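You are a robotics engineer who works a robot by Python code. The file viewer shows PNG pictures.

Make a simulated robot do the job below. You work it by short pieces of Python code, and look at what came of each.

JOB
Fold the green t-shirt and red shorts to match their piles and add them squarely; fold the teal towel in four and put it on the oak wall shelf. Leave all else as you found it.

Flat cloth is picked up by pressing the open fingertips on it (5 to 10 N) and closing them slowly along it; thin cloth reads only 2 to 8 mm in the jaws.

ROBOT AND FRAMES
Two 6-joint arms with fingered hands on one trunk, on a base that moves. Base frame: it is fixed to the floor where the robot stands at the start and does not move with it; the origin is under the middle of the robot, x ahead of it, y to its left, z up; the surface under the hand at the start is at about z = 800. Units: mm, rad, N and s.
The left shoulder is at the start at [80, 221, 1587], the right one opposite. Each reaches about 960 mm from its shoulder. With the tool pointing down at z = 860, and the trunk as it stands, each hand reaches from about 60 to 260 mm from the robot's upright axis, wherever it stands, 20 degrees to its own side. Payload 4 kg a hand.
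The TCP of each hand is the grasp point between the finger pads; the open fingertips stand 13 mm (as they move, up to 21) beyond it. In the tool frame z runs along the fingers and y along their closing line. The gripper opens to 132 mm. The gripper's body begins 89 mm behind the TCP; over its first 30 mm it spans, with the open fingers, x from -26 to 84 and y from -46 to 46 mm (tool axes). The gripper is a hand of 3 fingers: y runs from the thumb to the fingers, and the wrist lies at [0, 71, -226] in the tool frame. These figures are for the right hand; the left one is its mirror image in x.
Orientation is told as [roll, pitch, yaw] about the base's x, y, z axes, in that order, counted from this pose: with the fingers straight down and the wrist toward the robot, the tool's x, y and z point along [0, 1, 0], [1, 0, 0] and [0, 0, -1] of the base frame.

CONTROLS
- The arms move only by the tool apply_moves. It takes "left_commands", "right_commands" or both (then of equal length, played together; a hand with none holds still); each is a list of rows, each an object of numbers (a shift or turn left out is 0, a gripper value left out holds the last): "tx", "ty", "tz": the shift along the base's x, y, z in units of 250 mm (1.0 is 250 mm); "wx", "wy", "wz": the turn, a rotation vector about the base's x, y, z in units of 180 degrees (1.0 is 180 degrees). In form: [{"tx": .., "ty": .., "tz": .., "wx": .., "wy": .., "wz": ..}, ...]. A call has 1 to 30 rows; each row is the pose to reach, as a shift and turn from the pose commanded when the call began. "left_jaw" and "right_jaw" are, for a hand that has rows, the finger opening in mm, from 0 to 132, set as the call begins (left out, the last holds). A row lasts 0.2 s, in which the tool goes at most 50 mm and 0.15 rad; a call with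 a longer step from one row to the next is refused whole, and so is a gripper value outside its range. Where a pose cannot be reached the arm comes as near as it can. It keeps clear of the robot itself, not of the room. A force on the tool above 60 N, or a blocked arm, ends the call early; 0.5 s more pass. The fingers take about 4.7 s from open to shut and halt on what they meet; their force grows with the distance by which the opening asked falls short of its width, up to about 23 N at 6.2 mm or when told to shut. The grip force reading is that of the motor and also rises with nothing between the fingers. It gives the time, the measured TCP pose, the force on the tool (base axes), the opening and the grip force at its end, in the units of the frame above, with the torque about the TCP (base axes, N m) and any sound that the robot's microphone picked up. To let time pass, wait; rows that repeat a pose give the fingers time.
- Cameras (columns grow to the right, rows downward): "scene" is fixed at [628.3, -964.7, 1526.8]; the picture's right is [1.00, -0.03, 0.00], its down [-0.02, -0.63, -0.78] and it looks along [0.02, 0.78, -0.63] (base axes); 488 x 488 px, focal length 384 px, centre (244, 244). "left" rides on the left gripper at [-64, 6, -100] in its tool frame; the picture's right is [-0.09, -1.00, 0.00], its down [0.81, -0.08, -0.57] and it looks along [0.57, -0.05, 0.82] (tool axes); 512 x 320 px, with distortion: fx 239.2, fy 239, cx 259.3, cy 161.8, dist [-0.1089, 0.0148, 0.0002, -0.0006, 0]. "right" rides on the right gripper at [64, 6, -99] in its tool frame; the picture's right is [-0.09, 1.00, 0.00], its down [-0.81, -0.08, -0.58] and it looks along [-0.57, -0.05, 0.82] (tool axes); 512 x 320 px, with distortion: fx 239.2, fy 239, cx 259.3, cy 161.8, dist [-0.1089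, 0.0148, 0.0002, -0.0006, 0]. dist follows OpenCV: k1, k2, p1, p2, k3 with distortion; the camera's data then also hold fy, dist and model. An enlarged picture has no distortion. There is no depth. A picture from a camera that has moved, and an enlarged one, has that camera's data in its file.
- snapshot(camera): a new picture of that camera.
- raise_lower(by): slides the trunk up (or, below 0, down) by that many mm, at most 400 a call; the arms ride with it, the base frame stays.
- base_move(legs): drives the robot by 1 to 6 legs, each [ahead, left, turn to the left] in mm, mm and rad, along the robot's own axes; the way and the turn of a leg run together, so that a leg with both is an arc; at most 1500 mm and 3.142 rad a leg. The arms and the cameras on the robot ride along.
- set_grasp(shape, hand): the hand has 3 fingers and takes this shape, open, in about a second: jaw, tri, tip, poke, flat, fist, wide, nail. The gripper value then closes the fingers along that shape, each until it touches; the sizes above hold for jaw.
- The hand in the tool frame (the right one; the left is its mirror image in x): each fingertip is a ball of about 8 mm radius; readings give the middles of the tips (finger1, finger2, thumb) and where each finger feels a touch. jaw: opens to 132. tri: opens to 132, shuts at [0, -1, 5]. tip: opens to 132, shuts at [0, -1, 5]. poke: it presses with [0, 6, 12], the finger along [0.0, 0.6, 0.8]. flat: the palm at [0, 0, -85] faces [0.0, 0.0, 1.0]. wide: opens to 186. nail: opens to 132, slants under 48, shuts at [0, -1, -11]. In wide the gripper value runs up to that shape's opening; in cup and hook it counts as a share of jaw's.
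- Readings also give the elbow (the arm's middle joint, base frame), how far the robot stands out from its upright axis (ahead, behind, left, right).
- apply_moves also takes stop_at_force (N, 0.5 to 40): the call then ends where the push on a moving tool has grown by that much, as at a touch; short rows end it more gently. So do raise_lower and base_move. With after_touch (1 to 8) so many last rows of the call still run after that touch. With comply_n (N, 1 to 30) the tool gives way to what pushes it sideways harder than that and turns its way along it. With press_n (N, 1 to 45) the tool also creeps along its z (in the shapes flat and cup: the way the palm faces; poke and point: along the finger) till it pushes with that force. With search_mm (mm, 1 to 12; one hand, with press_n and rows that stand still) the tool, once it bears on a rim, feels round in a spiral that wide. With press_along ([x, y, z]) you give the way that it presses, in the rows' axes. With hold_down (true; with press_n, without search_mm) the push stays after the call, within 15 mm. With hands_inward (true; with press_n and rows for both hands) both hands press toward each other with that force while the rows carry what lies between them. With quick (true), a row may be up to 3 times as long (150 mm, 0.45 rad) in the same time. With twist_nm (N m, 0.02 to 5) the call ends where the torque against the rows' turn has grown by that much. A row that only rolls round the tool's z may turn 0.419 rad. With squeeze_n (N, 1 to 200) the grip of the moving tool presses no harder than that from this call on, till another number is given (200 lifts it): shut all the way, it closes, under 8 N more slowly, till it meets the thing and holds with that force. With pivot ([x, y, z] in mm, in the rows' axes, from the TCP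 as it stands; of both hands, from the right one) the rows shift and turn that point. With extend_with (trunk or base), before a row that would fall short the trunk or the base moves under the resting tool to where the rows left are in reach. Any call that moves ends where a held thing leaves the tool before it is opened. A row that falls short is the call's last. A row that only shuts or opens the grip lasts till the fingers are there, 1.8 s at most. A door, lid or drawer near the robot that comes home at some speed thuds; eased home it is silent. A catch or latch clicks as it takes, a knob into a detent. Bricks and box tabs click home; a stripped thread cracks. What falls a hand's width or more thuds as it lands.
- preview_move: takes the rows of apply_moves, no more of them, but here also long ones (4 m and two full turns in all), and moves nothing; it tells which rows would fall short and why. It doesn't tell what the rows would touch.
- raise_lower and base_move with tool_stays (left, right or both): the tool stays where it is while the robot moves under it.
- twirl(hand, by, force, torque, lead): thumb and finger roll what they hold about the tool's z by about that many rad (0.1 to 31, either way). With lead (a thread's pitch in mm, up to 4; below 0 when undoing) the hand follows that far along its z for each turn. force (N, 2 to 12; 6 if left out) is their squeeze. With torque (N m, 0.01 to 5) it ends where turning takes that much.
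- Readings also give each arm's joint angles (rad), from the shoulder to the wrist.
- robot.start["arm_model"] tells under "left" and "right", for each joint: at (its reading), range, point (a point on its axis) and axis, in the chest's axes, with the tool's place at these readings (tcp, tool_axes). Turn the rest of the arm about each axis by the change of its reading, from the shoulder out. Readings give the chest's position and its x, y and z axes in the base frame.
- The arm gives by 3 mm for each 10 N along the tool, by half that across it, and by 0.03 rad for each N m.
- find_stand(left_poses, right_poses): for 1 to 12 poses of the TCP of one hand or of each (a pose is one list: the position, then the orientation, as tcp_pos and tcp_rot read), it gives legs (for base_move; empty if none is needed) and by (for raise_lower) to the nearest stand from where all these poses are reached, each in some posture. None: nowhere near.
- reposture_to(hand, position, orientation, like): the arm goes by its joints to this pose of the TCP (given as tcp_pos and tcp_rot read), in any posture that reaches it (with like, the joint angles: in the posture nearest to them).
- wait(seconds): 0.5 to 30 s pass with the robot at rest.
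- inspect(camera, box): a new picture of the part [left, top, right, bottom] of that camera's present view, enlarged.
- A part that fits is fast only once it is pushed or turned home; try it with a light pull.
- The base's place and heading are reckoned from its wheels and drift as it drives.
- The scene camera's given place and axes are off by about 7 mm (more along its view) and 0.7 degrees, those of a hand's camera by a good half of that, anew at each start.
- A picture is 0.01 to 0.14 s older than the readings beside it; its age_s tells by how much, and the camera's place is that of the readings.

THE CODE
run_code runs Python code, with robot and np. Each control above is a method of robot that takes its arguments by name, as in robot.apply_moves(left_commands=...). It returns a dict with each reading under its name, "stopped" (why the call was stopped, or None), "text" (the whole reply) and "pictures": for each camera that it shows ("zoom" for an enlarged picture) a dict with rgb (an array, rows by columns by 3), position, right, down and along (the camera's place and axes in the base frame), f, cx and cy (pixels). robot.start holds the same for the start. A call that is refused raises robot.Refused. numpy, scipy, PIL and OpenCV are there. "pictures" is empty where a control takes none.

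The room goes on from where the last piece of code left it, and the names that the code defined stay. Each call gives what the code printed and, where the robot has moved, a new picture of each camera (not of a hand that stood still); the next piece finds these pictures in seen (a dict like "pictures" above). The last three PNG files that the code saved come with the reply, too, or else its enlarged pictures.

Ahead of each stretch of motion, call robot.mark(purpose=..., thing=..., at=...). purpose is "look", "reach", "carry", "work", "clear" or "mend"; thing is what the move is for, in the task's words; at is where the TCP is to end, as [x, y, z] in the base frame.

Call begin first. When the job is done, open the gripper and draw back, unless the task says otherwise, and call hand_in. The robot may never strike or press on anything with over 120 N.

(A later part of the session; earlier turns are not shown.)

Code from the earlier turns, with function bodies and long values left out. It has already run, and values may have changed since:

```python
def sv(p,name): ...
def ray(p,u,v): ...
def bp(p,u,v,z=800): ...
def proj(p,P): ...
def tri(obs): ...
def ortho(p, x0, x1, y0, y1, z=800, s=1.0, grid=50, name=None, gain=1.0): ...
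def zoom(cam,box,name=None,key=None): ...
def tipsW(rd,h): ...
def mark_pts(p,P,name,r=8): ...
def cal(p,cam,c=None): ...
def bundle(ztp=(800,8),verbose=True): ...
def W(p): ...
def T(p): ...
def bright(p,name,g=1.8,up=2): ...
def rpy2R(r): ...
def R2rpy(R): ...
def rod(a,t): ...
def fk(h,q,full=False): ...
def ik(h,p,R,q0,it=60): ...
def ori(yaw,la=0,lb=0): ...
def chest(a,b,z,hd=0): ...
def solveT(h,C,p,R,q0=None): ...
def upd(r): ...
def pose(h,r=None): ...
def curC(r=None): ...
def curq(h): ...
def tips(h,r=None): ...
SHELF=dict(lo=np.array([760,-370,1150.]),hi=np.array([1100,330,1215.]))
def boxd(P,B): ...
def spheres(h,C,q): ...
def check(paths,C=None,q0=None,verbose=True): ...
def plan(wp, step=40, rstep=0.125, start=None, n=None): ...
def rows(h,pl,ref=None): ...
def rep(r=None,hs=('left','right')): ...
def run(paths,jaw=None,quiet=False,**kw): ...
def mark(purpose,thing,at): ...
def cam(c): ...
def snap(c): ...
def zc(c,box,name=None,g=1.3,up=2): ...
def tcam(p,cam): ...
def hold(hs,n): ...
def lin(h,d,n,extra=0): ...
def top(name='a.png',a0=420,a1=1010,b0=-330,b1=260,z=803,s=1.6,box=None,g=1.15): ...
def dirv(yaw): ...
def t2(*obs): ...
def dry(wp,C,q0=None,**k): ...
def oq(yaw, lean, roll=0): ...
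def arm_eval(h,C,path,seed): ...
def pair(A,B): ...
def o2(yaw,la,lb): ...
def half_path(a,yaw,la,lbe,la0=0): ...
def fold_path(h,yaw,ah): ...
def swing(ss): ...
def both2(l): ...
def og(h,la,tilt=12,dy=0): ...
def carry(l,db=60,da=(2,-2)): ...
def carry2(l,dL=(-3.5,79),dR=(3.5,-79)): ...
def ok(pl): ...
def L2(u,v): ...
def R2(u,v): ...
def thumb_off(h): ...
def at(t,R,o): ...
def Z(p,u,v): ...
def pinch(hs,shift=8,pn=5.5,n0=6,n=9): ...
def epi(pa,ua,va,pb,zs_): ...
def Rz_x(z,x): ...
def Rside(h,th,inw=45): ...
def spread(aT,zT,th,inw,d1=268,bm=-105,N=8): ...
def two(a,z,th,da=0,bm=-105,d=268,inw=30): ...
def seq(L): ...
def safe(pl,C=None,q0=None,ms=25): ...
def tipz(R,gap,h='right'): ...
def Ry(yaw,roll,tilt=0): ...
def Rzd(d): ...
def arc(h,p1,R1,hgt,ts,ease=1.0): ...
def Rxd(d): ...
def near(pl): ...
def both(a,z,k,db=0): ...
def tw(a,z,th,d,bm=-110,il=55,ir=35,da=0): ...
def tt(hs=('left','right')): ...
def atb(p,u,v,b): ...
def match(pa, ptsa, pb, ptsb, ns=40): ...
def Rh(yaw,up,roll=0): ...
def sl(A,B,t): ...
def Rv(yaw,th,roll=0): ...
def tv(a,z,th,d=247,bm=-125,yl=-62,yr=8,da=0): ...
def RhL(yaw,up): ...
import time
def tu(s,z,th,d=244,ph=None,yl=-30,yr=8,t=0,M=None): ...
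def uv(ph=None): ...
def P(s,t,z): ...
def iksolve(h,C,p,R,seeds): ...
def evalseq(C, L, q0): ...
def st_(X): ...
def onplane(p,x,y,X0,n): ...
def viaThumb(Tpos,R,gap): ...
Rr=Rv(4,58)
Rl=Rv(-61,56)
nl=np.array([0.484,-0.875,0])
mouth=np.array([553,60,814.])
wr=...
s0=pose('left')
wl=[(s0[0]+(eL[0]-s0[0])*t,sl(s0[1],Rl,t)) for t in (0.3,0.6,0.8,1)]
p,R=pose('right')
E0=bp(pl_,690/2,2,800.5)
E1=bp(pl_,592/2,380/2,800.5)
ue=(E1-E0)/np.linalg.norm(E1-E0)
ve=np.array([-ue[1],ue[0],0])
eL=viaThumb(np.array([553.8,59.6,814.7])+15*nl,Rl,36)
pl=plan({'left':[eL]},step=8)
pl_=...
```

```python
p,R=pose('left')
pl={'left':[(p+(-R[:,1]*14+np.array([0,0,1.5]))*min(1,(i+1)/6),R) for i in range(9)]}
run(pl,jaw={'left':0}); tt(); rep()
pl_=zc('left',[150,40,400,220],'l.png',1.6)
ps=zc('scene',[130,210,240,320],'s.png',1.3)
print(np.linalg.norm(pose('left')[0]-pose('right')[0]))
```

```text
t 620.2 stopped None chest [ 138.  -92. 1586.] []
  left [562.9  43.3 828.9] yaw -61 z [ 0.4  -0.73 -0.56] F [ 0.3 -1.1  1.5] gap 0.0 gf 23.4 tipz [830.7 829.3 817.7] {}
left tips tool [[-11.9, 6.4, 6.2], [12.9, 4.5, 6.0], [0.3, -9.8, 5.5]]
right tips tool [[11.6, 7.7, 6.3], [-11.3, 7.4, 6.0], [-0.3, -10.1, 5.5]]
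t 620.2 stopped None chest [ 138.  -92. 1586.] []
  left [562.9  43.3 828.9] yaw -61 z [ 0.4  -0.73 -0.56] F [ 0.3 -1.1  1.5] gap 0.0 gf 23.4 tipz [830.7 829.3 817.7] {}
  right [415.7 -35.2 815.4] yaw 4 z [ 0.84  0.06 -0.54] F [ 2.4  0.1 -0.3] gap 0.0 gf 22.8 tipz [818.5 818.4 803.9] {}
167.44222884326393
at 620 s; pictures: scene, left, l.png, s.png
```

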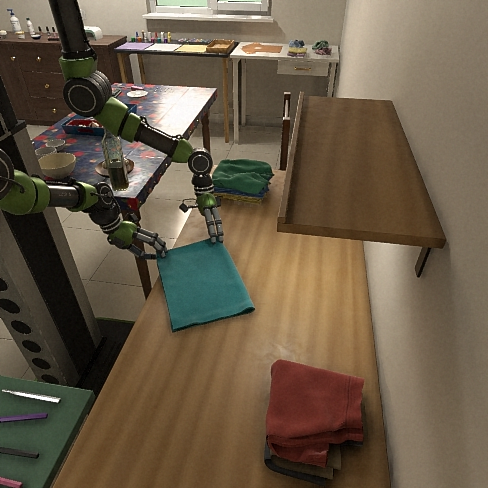

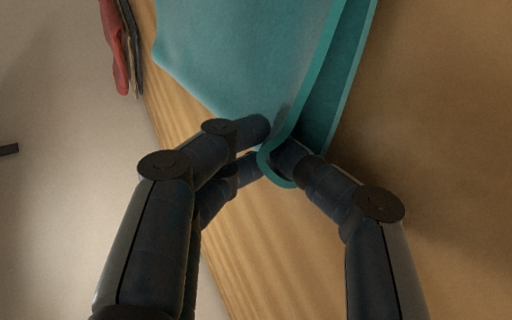

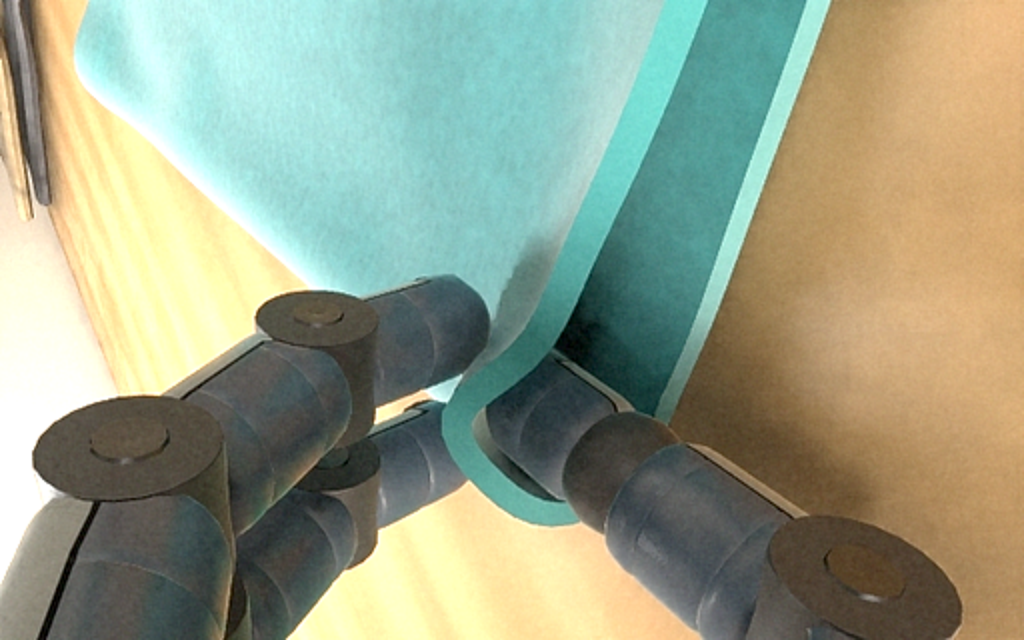

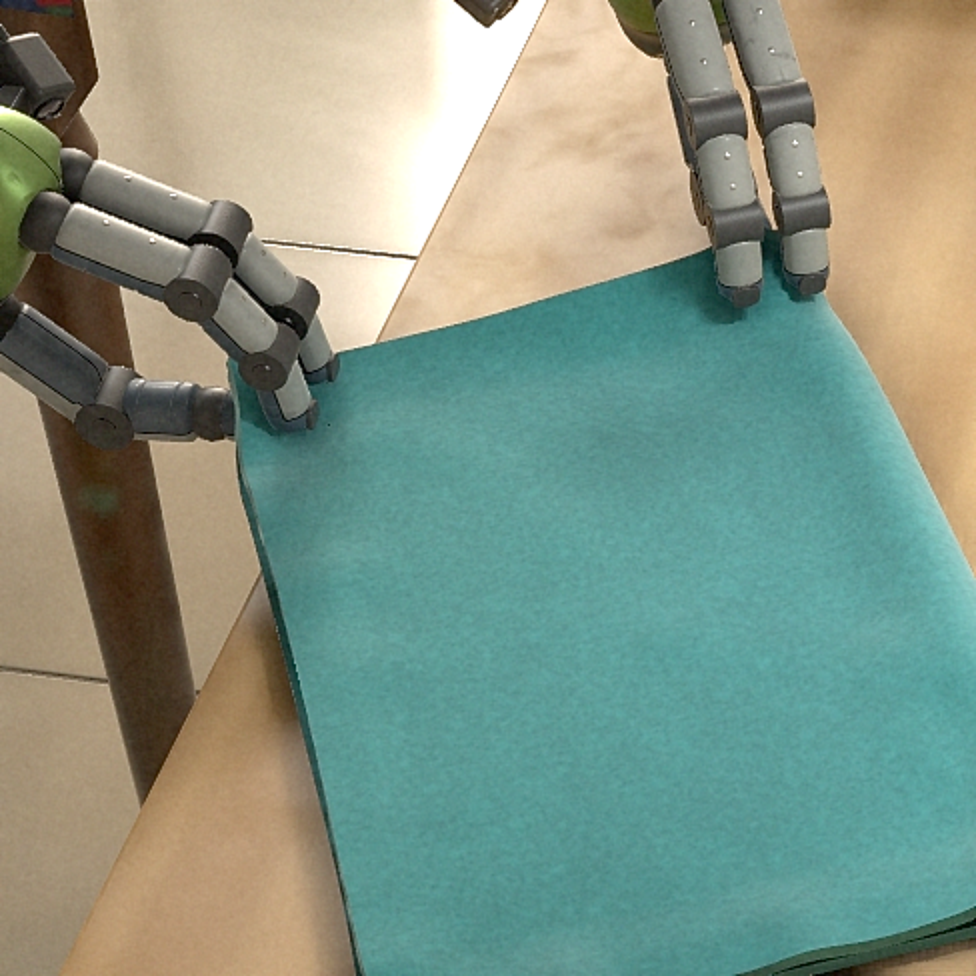

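```python
def t2(a,b,z,ph,th,yl=-28,yr=36,d=166):
    vv=np.array([-np.sin(np.radians(ph)),np.cos(np.radians(ph))]); c=np.array([a,b],float)
    return {'left':(np.r_[c+vv*d/2,z],Rv(ph+yl,th)),'right':(np.r_[c-vv*d/2,z],Rv(ph+yr,th))}
L=[t2(508,-25,880,-59,60,-4,62),t2(540,-65,975,-50,68,-12,54),t2(565,-90,1070,-30,76,-20,45),t2(570,-93,1112,0,80)]
pl=plan(seq(L),step=26)
print(near(pl))
if safe(pl):
    mark('work','teal towel',pl['right'][-1][0])
    run(pl); tt(); time.sleep(2.5)
    ps=zc('scene',[130,140,300,310],'s.png',1.4)
```

```text
(77, 'camtop', 'fk', 0)
left bad [] shelf 175.0 @ 13 table 49.0 elbow 1.21 2.16 j5 0.5 j6 0.93 1.26 j7 1.37
right bad [] shelf 196.0 @ 16 table 37.0 elbow 1.2 2.16 j5 0.47 j6 0.87 1.17 j7 1.51
  between arms 98 @ 0
SAFE 17
t 624.2 stopped None chest [ 137.  -93. 1586.] []
  left [ 569.7  -10.5 1112.7] yaw -28 z [ 0.87 -0.46 -0.17] F [ 0.5 -0.3  0.9] gap 0.0 gf 22.6 tipz [1117.4 1116.1 1103.5] {}
  right [ 569.7 -176.4 1112.4] yaw 34 z [ 0.8   0.58 -0.17] F [ 2.7 -0.8  0.2] gap 0.0 gf 23.3 tipz [1119.8 1118.6 1103.1] {}
left tips tool [[-12.0, 5.6, 5.1], [12.9, 4.5, 6.0], [0.4, -8.8, 3.2]]
right tips tool [[12.0, 8.5, 6.4], [-11.3, 7.4, 6.0], [0.3, -8.7, 4.4]]
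at 626 s; pictures: scene, right, left, s.png
```

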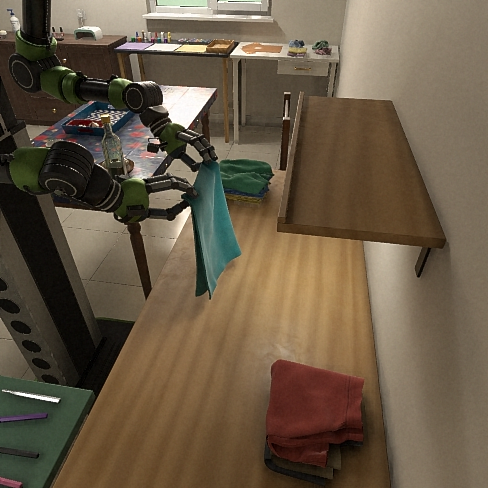

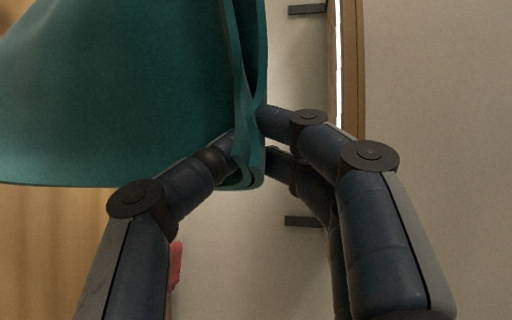

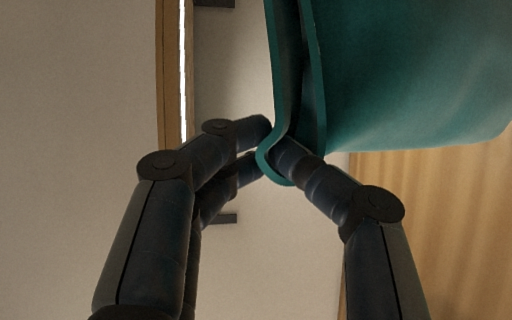

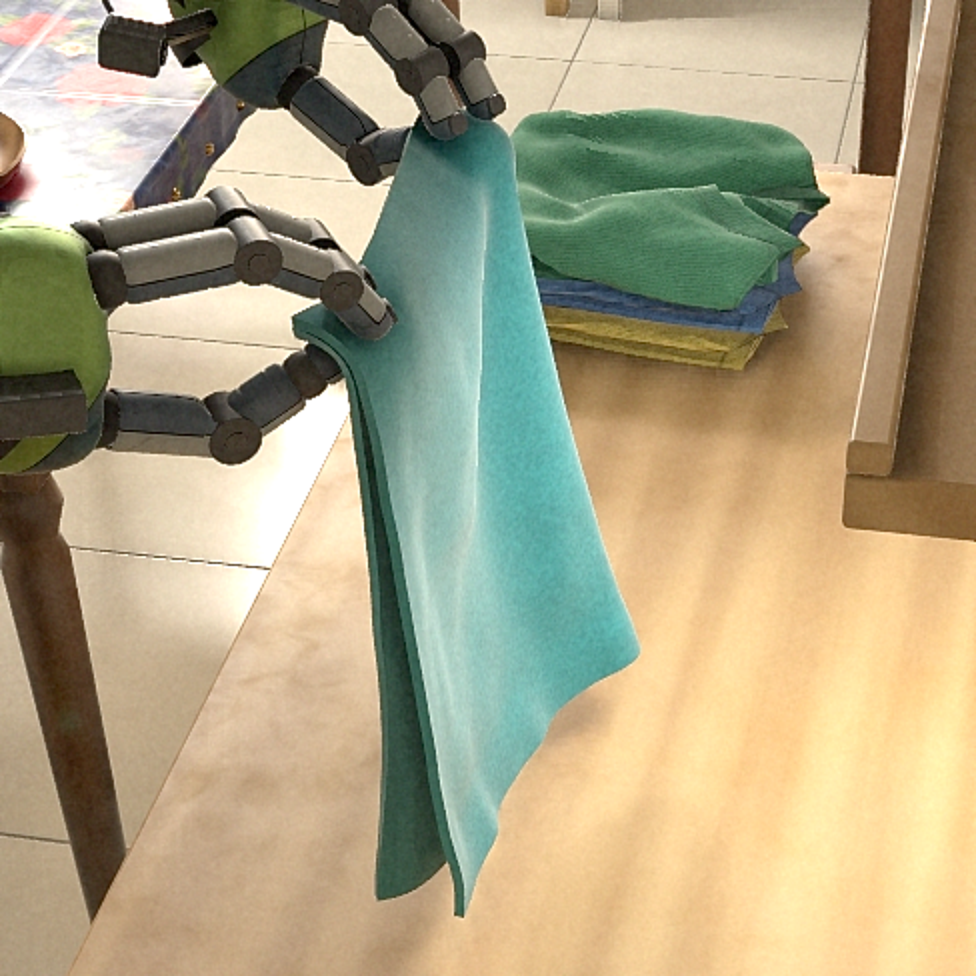

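```python
for nm,(x,y),bs in [('outer',(460,915),(-210,-195,-180)),('inner',(380,898),(-210,-195,-180)),('fold',(637,655),(-20,-5,10))]:
    print(nm,[atb(ps,x,y,b).round(0).tolist() for b in bs])
A_=[560,535,505,490,505,540,578,615,648,672,685]; Z_=[1110,1106,1100,1090,1072,1048,1023,998,975,958,950]; TH=[76,70,63,57,53,52,52,53,55,57,58]
p2=seq([t2(a,-93,z,0,t) for a,z,t in zip(A_,Z_,TH)])
print(near(p2)); safe(p2)
```

```text
outer [[608.0, -210.0, 846.0], [603.0, -195.0, 829.0], [599.0, -180.0, 812.0]]
inner [[573.0, -210.0, 850.0], [568.0, -195.0, 834.0], [563.0, -180.0, 817.0]]
fold [[650.0, -20.0, 836.0], [648.0, -5.0, 823.0], [645.0, 10.0, 810.0]]
(57, 'camtop', 'camtop', 5)
left bad [] shelf 149.0 @ 10 table 159.0 elbow 1.52 2.33 j5 0.15 j6 1.03 1.52 j7 0.32
right bad [] shelf 138.0 @ 10 table 159.0 elbow 1.51 2.34 j5 0.34 j6 1.11 1.53 j7 0.61
  between arms 83 @ 6
SAFE 11
at 626 s; pictures: scene
```

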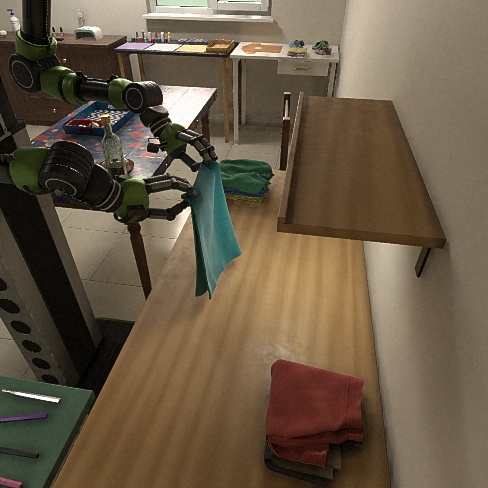

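```python
A_=[560,535,505,490,505,540,577,612,644,672,692,702]; Z_=[1112,1112,1110,1106,1098,1078,1050,1018,985,953,930,920]; TH=[75,68,61,55,52,51,51,52,54,56,58,59]
p2=seq([t2(a,-93,z,0,t) for a,z,t in zip(A_,Z_,TH)])
if safe(p2):
    mark('work','teal towel',p2['right'][-1][0])
    run(p2); tt()
    ps=zc('scene',[150,190,300,340],'s.png',1.3); ortho(ps,400,800,-300,100,z=806,s=2,name='a.png',gain=1.2)
```

```text
left bad [] shelf 146.0 @ 11 table 128.0 elbow 1.36 2.38 j5 0.14 j6 1.03 1.63 j7 0.34
right bad [] shelf 135.0 @ 11 table 128.0 elbow 1.34 2.39 j5 0.33 j6 1.06 1.64 j7 0.59
  between arms 81 @ 6
SAFE 12
t 628.9 stopped None chest [ 139.  -93. 1586.] []
  left [702.1  -9.9 919.5] yaw -28 z [ 0.75 -0.4  -0.52] F [-0.  -1.   0.8] gap 0.0 gf 22.7 tipz [921.4 920.2 910.3] {}
  right [ 702.4 -176.   919.2] yaw 37 z [ 0.69  0.5  -0.52] F [1.7 0.2 0.3] gap 0.0 gf 22.8 tipz [922.2 922.5 909.5] {}
left tips tool [[-11.9, 5.1, 4.7], [12.9, 4.5, 6.0], [0.4, -8.8, 3.2]]
right tips tool [[12.2, 6.9, 5.5], [-11.3, 7.4, 6.0], [0.3, -8.7, 4.4]]
at 629 s; pictures: scene, right, left, s.png, a.png
```

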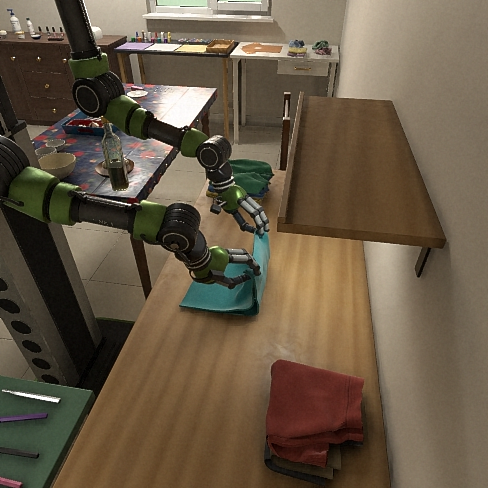

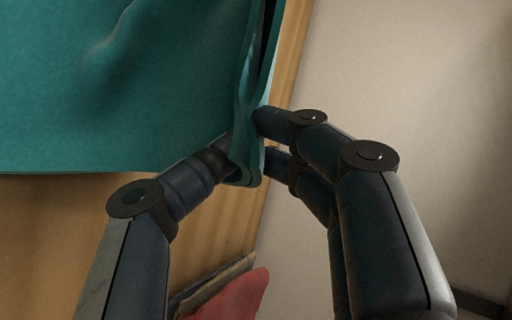

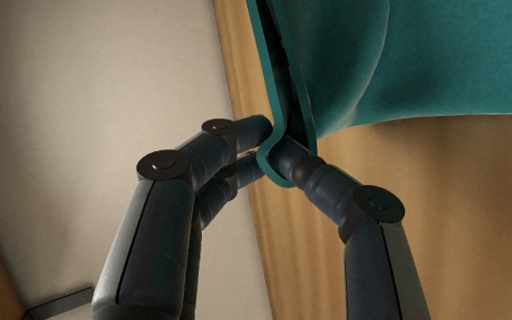

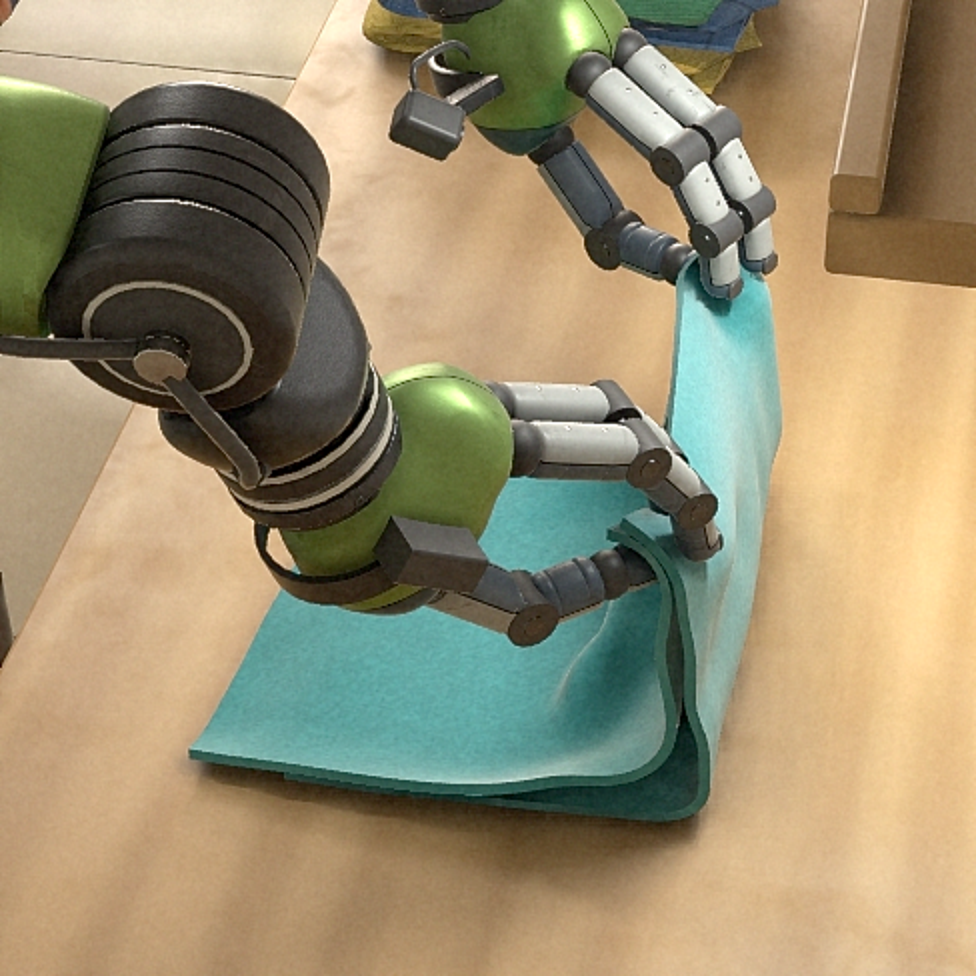

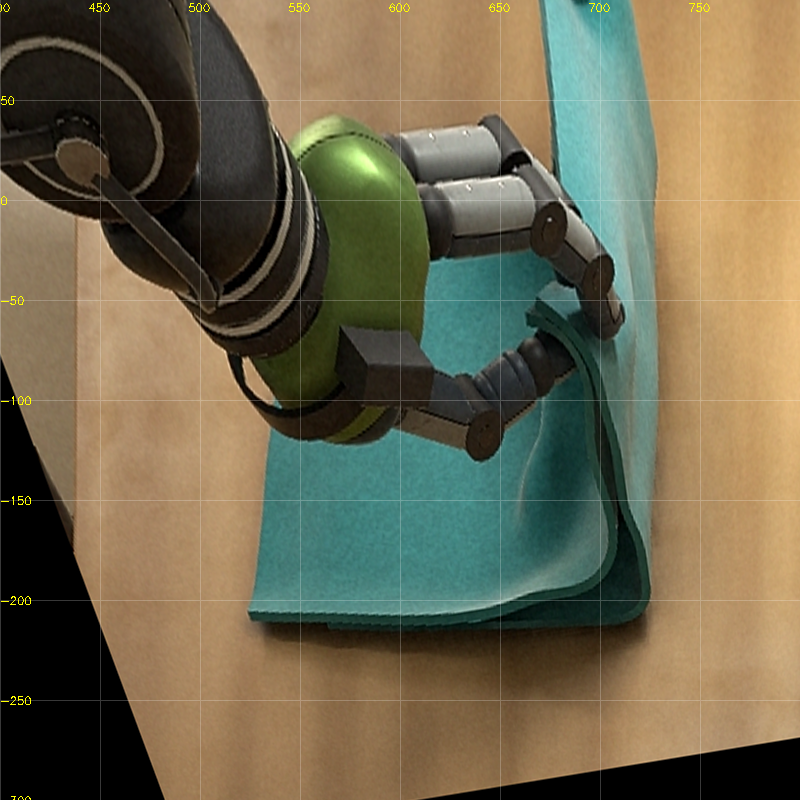

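```python
pc=zc('scene',[172,280,232,325],'b.png',1.7)
for c in ('left','right'):
    p=snap(c); bright(p,c[0]+'.png',1.8,2)
```

```text
at 629 s; pictures: b.png, l.png, r.png
```

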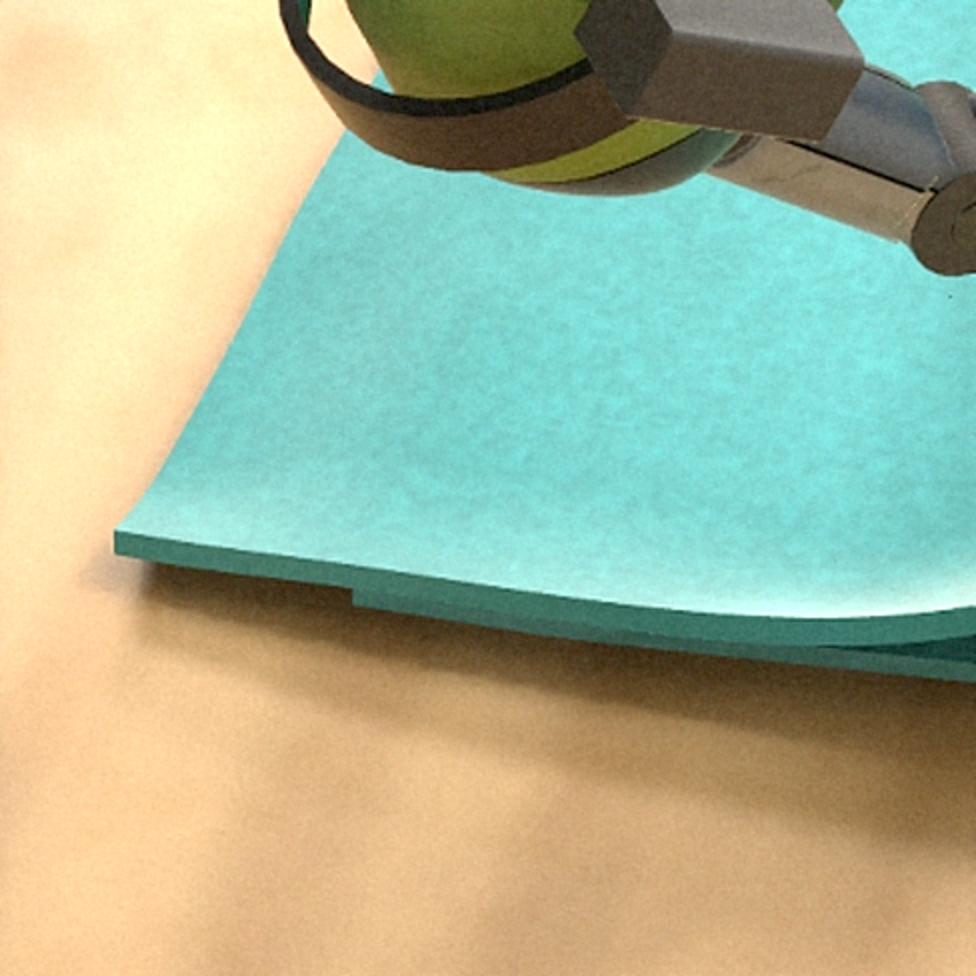

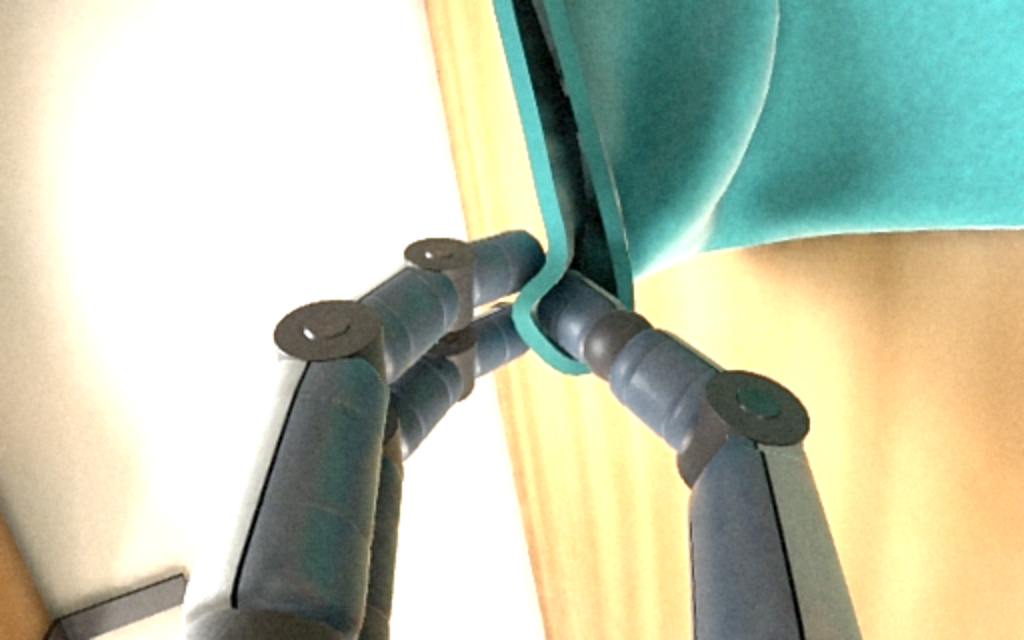

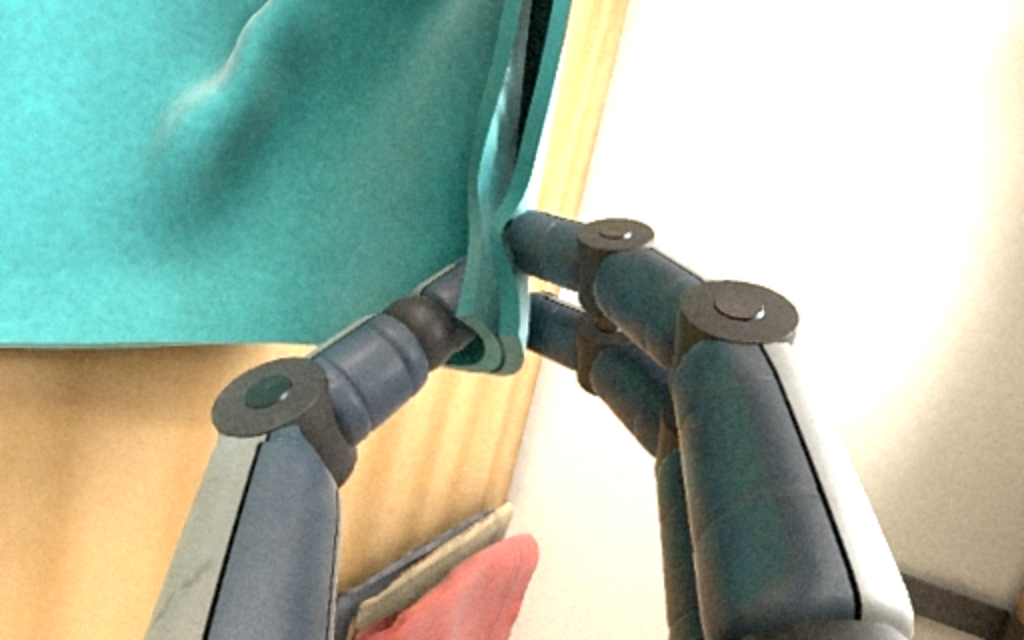

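```python
La=[t2(640,-93,985,0,56),t2(560,-93,1066,0,54)]
Lb=[t2(625,-93,1056,0,55),t2(690,-93,1026,0,57),t2(745,-93,980,0,60),t2(778,-93,942,0,62)]
pa=plan(seq(La),step=32); pb=plan(seq(Lb),step=22,start={h:pa[h][-1] for h in pa})
pl={h:pa[h]+pb[h] for h in pa}
if safe(pl):
    mark('mend','teal towel',pl['right'][-1][0])
    run(pl); tt()
    ps=zc('scene',[170,190,320,340],'s.png',1.4); ortho(ps,450,850,-300,100,z=806,s=2,name='a.png',gain=1.3)
```

```text
left bad [] shelf 78.0 @ 21 table 141.0 elbow 1.19 2.16 j5 0.15 j6 0.99 1.53 j7 0.4
right bad [] shelf 67.0 @ 21 table 141.0 elbow 1.17 2.16 j5 0.23 j6 1.02 1.55 j7 0.63
  between arms 85 @ 7
SAFE 22
t 633.9 stopped None chest [ 140.  -93. 1586.] []
  left [777.9 -10.3 942.1] yaw -28 z [ 0.78 -0.41 -0.46] F [-0.2 -1.1  0.8] gap 0.0 gf 22.8 tipz [944.4 943.3 932.8] {}
  right [ 777.2 -175.9  942.2] yaw 35 z [ 0.72  0.52 -0.47] F [ 2.  -0.   0.4] gap 0.0 gf 22.8 tipz [945.7 945.9 932.5] {}
left tips tool [[-11.9, 5.1, 4.7], [12.9, 4.5, 6.0], [0.4, -8.8, 3.2]]
right tips tool [[12.2, 6.9, 5.5], [-11.3, 7.4, 6.0], [0.3, -8.7, 4.4]]
at 634 s; pictures: scene, right, left, s.png, a.png
```

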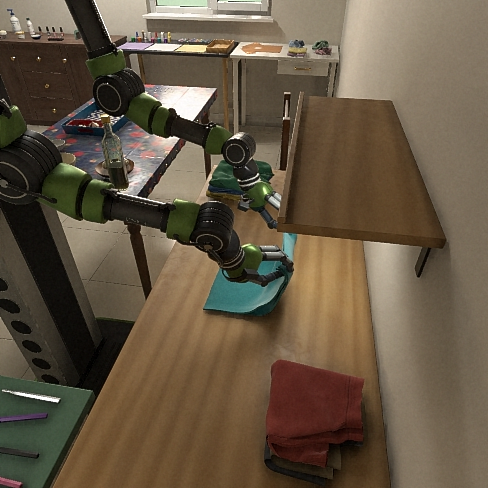

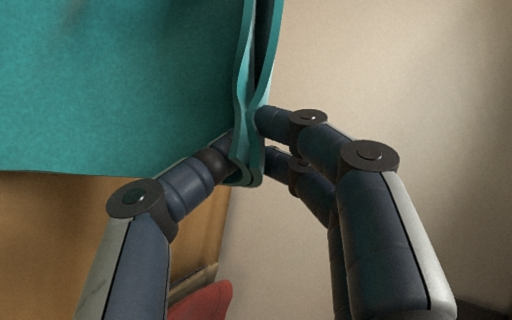

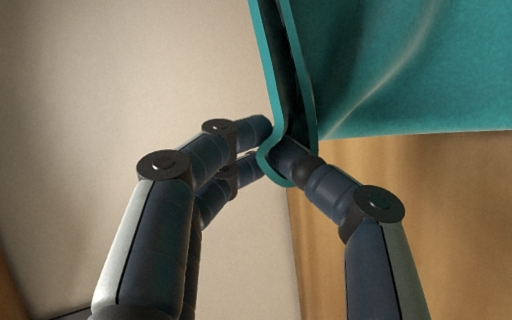

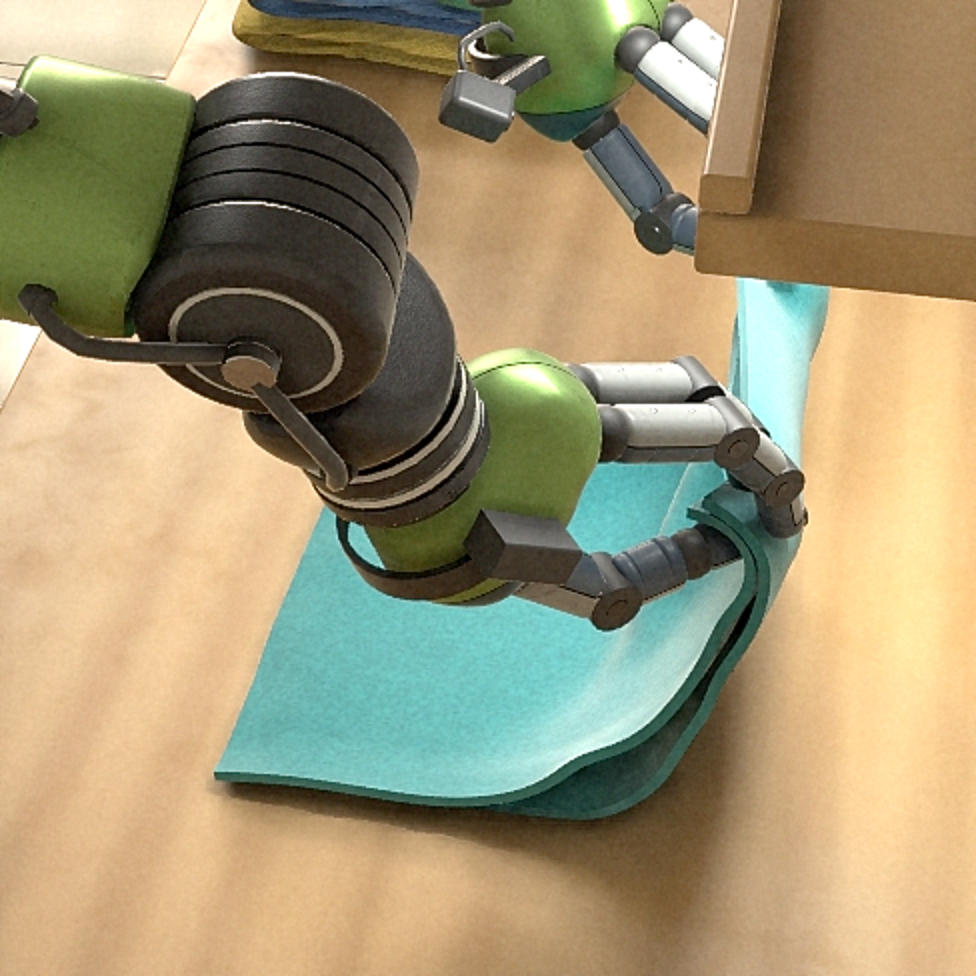

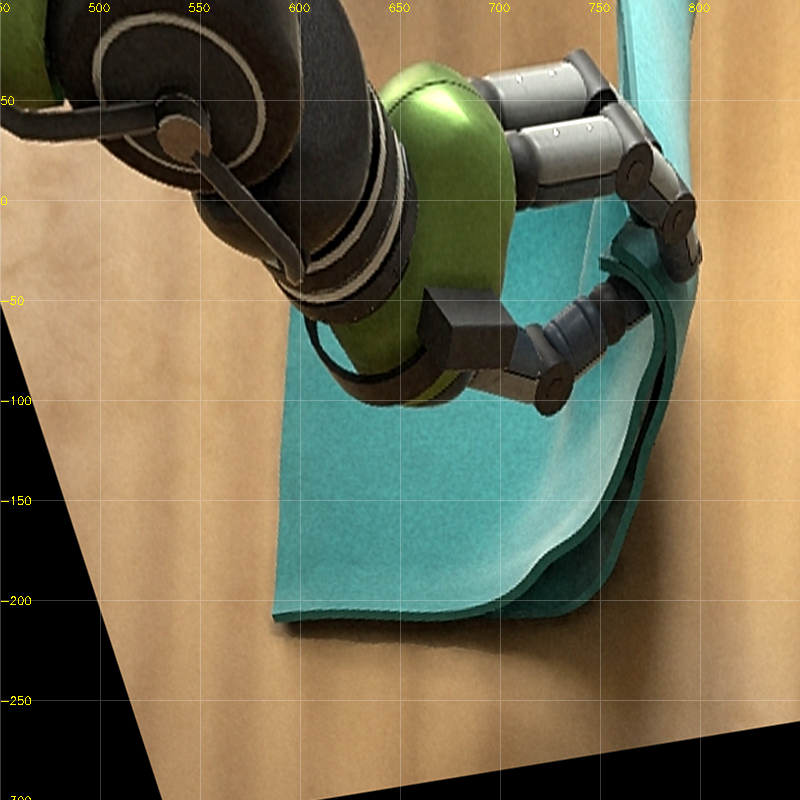

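```python
inner=[(216,776),(300,784),(400,796),(470,803),(520,793),(570,767),(620,748),(660,722),(700,672),(725,625),(750,590),(750,560),(730,530),(688,511)]
outer=[(500,806),(560,815),(620,811),(660,785),(690,735),(725,680),(755,630),(767,590),(758,550),(735,520),(702,501)]
def plen(pts,b0,b1):
    bs=np.linspace(b0,b1,len(pts)); X=np.array([atb(ps,x,y,b) for (x,y),b in zip(pts,bs)]); return X,np.linalg.norm(np.diff(X,axis=0),axis=1).sum()
for nm,pts in (('inner',inner),('outer',outer)):
    X,l=plen(pts,-208,-198); print(nm,round(l),X[:,[0,2]].round().tolist())
pc=zc('scene',[198,290,258,330],'b.png',2.0)
```

```text
inner 305 [[587.0, 804.0], [620.0, 805.0], [658.0, 804.0], [685.0, 804.0], [704.0, 813.0], [723.0, 830.0], [741.0, 842.0], [755.0, 858.0], [768.0, 885.0], [775.0, 909.0], [783.0, 926.0], [782.0, 939.0], [774.0, 952.0], [760.0, 957.0]]
outer 219 [[697.0, 808.0], [720.0, 806.0], [742.0, 811.0], [756.0, 827.0], [766.0, 854.0], [777.0, 884.0], [786.0, 909.0], [789.0, 928.0], [784.0, 945.0], [776.0, 957.0], [764.0, 963.0]]
at 635 s; pictures: b.png
```

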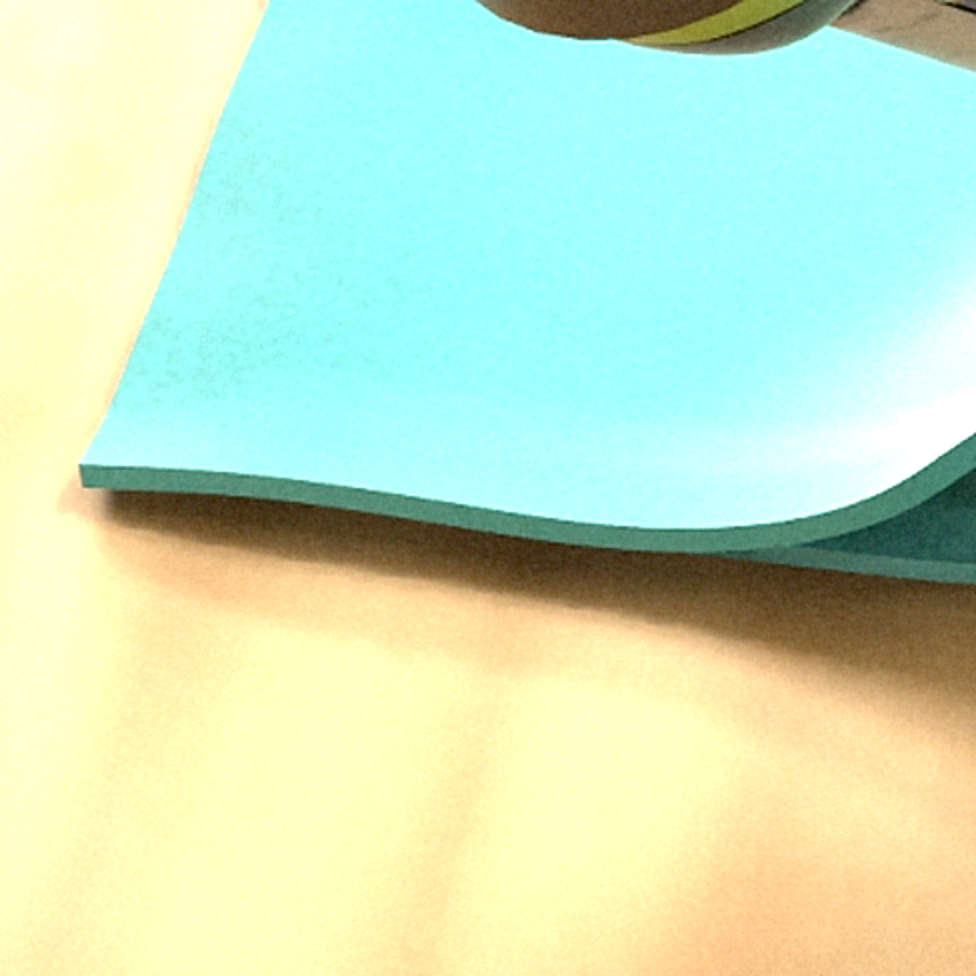

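```python
L=[t2(745,-94,925,0,61),t2(700,-95,912,0,58),t2(655,-96,888,0,55),t2(622,-97,850,0,52)]
pl=plan(seq(L),step=20)
print(near(pl))
if safe(pl):
    mark('work','teal towel',pl['right'][-1][0])
    run(pl); tt()
    ps=zc('scene',[170,200,310,340],'s.png',1.4); ortho(ps,450,850,-300,100,z=806,s=2,name='a.png',gain=1.3)
```

```text
(57, 'camtop', 'camtop', 10)
left bad [] shelf 89.0 @ 0 table 69.0 elbow 1.21 1.37 j5 0.15 j6 0.98 1.04 j7 0.39
right bad [] shelf 78.0 @ 0 table 69.0 elbow 1.19 1.37 j5 0.23 j6 1.0 1.06 j7 0.62
  between arms 83 @ 10
SAFE 11
t 637.2 stopped None chest [ 138.  -93. 1586.] []
  left [622.5 -14.2 849.7] yaw -28 z [ 0.7  -0.37 -0.61] F [-0.2 -0.7  1.4] gap 0.0 gf 23.6 tipz [850.9 849.6 840.8] {}
  right [ 622.1 -179.6  850.2] yaw 36 z [ 0.64  0.47 -0.61] F [1.9 0.8 0.2] gap 0.0 gf 23.3 tipz [852.3 852.3 840.6] {}
left tips tool [[-11.9, 5.1, 4.7], [12.9, 4.5, 6.0], [0.4, -8.8, 3.2]]
right tips tool [[12.2, 6.9, 5.5], [-11.3, 7.4, 6.0], [0.3, -8.7, 4.4]]
at 637 s; pictures: scene, right, left, s.png, a.png
```

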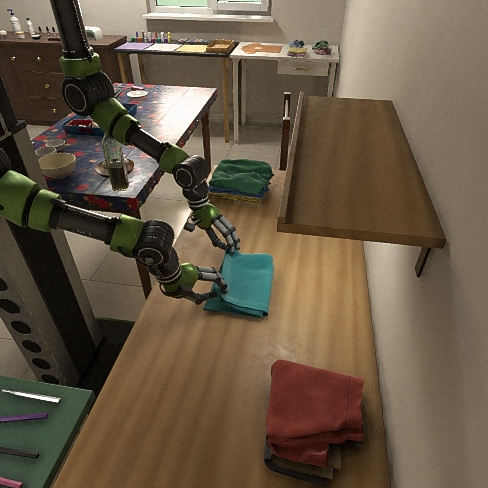

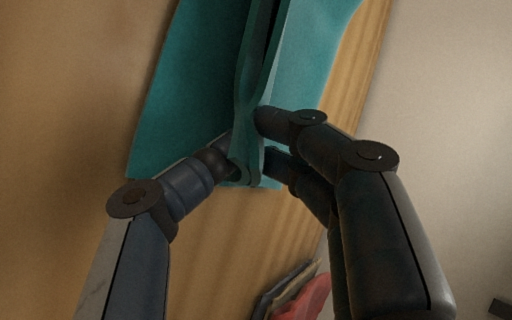

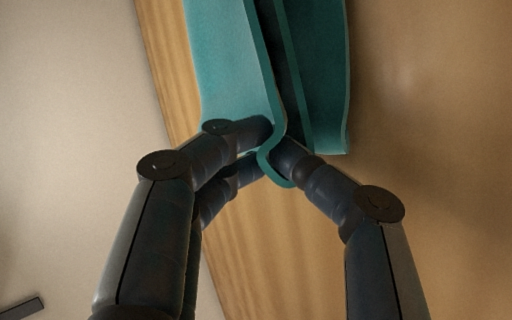

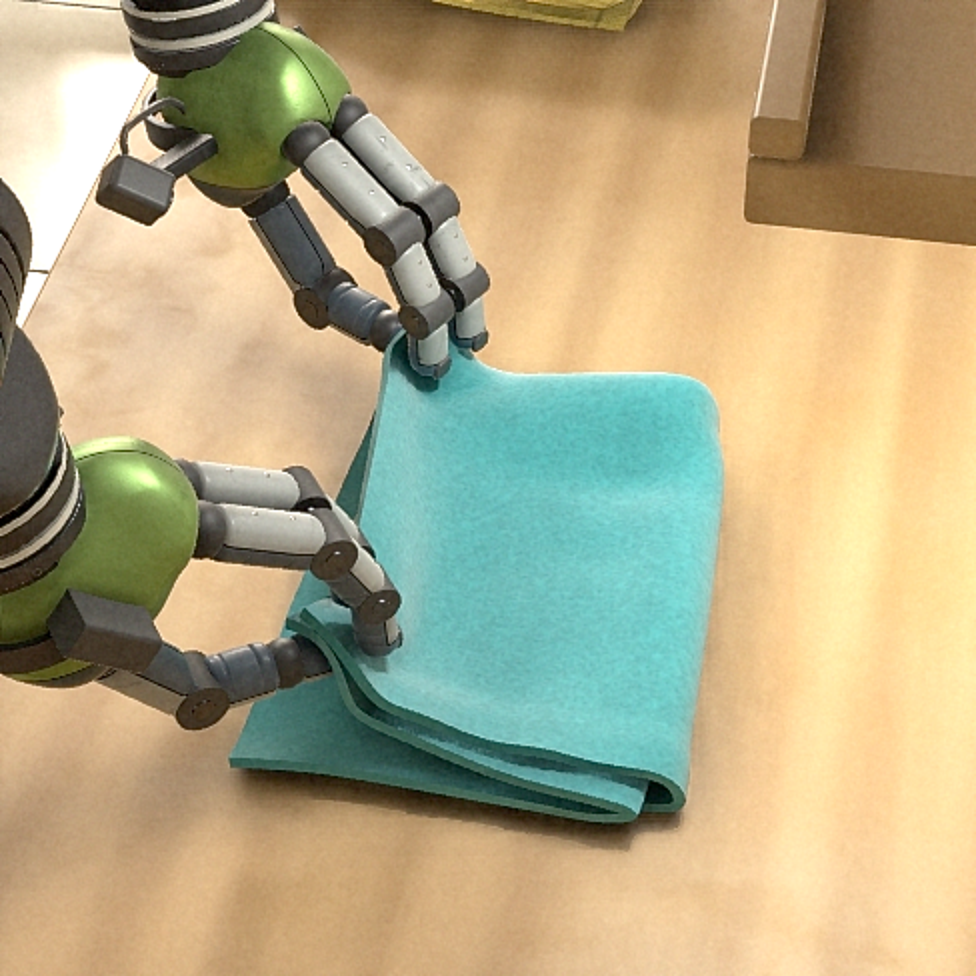

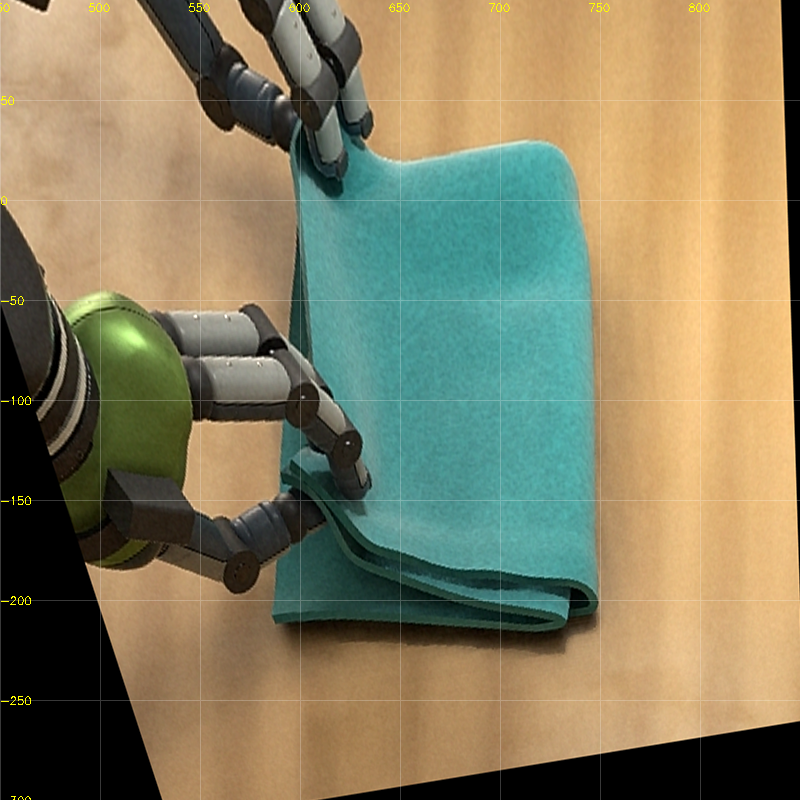

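```python
qn={h:curq(h) for h in ('left','right')}
print(SHELF)
for yw in (35,45,60):
  for th in (50,60):
    g=t2(420,-103,800,0,th,-yw,yw,168); pp=plan(seq([t2(520,-103,850,0,52,-yw,yw,168),g]),step=48,rstep=.14)
    print('scoop',yw,th,evalseq(curC(),[g],qn),ok(pp))
for yw in (30,45,60):
  for a,z,th in [(700,1370,85),(900,1365,85),(900,1365,75),(870,1300,70),(828,1232,60),(828,1232,50),(828,1232,42)]:
    print(yw,a,z,th,evalseq(curC(),[t2(a,-93,z,0,th,-yw,yw,168)],qn))
```

```text
{'lo': array([ 765., -365., 1179.]), 'hi': array([1100.,  236., 1211.])}
scoop 35 50 (np.float64(0.0), 412, 92, 69) True
scoop 35 60 (np.float64(0.0), 446, 105, 82) True
scoop 45 50 (np.float64(0.0), 399, 128, 111) True
scoop 45 60 (np.float64(0.0), 430, 144, 120) True
scoop 60 50 (np.float64(0.0), 375, 147, 120) True
scoop 60 60 (np.float64(0.0), 400, 150, 122) True
30 700 1370 85 (np.float64(0.0), 157, 102, 77)
30 900 1365 85 (np.float64(0.0), 114, 102, 77)
30 900 1365 75 (np.float64(0.0), 133, 98, 72)
30 870 1300 70 (np.float64(0.0), 72, 95, 69)
30 828 1232 60 (np.float64(0.0), 7, 86, 60)
30 828 1232 50 (np.float64(0.065), 14, 73, 48)
30 828 1232 42 (np.float64(0.248), 31, 57, 37)
45 700 1370 85 (np.float64(0.0), 155, 148, 125)
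45 900 1365 85 (np.float64(0.0), 114, 148, 125)
45 900 1365 75 (np.float64(0.0), 133, 147, 123)
45 870 1300 70 (np.float64(0.0), 72, 147, 122)
45 828 1232 60 (np.float64(0.0), 7, 144, 120)
45 828 1232 50 (np.float64(0.062), 13, 127, 111)
45 828 1232 42 (np.float64(0.217), 27, 108, 95)
60 700 1370 85 (np.float64(0.0), 153, 155, 128)
60 900 1365 85 (np.float64(0.0), 114, 155, 128)
60 900 1365 75 (np.float64(0.0), 133, 153, 125)
60 870 1300 70 (np.float64(0.0), 72, 153, 124)
60 828 1232 60 (np.float64(0.0), 7, 150, 122)
60 828 1232 50 (np.float64(0.052), 12, 146, 120)
60 828 1232 42 (np.float64(0.172), 21, 139, 119)
at 637 s; pictures: scene
```

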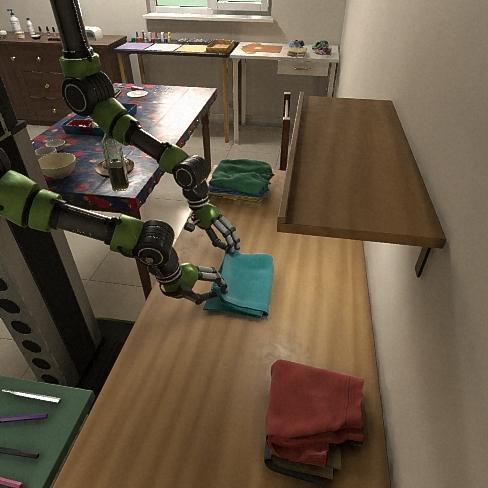

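```python
e=t2(614,-99,843,0,52); e['left'][0][2]=846; e['right'][0][2]=841
pa=plan(seq([e]),n=3); pa={h:pa[h]+[pa[h][-1]]*3 for h in pa}
o={'left':(e['left'][0]+[-36,19,1],e['left'][1]),'right':(e['right'][0]+[-34,-24,1],e['right'][1])}
up={'left':(o['left'][0]+[-4,6,36],Rv(-34,46)),'right':(o['right'][0]+[-4,-4,38],Rv(38,46))}
pb=plan(seq([o,up]),step=14,start={h:pa[h][-1] for h in pa})
pl={h:pa[h]+pb[h] for h in pa}
if safe(pl):
    mark('clear','teal towel',up['right'][0])
    run(pl,jaw={'left':20,'right':20})
    ps=zc('scene',[170,200,310,340],'s.png',1.4); ortho(ps,450,850,-300,100,z=812,s=2,name='a.png',gain=1.3)
```

```text
left bad [] shelf 226.0 @ 0 table 65.0 elbow 1.28 1.55 j5 0.06 j6 0.96 1.22 j7 0.39
right bad [] shelf 217.0 @ 0 table 60.0 elbow 1.26 1.54 j5 0.13 j6 0.97 1.22 j7 0.59
  between arms 82 @ 0
SAFE 14
t 640.6 stopped None chest [ 138.  -93. 1586.] []
  left [573.8  10.2 882.9] yaw -34 z [ 0.59 -0.4  -0.7 ] F [-0.2 -0.2  0.2] gap 20.8 gf 0.0 tipz [892.1 890.9 866.7] {}
  right [ 576.5 -210.3  879.8] yaw 38 z [ 0.57  0.44 -0.7 ] F [ 1.5 -0.4 -0.2] gap 22.4 gf 0.1 tipz [889.2 890.1 864. ] {}
at 641 s; pictures: scene, right, left, s.png, a.png
```

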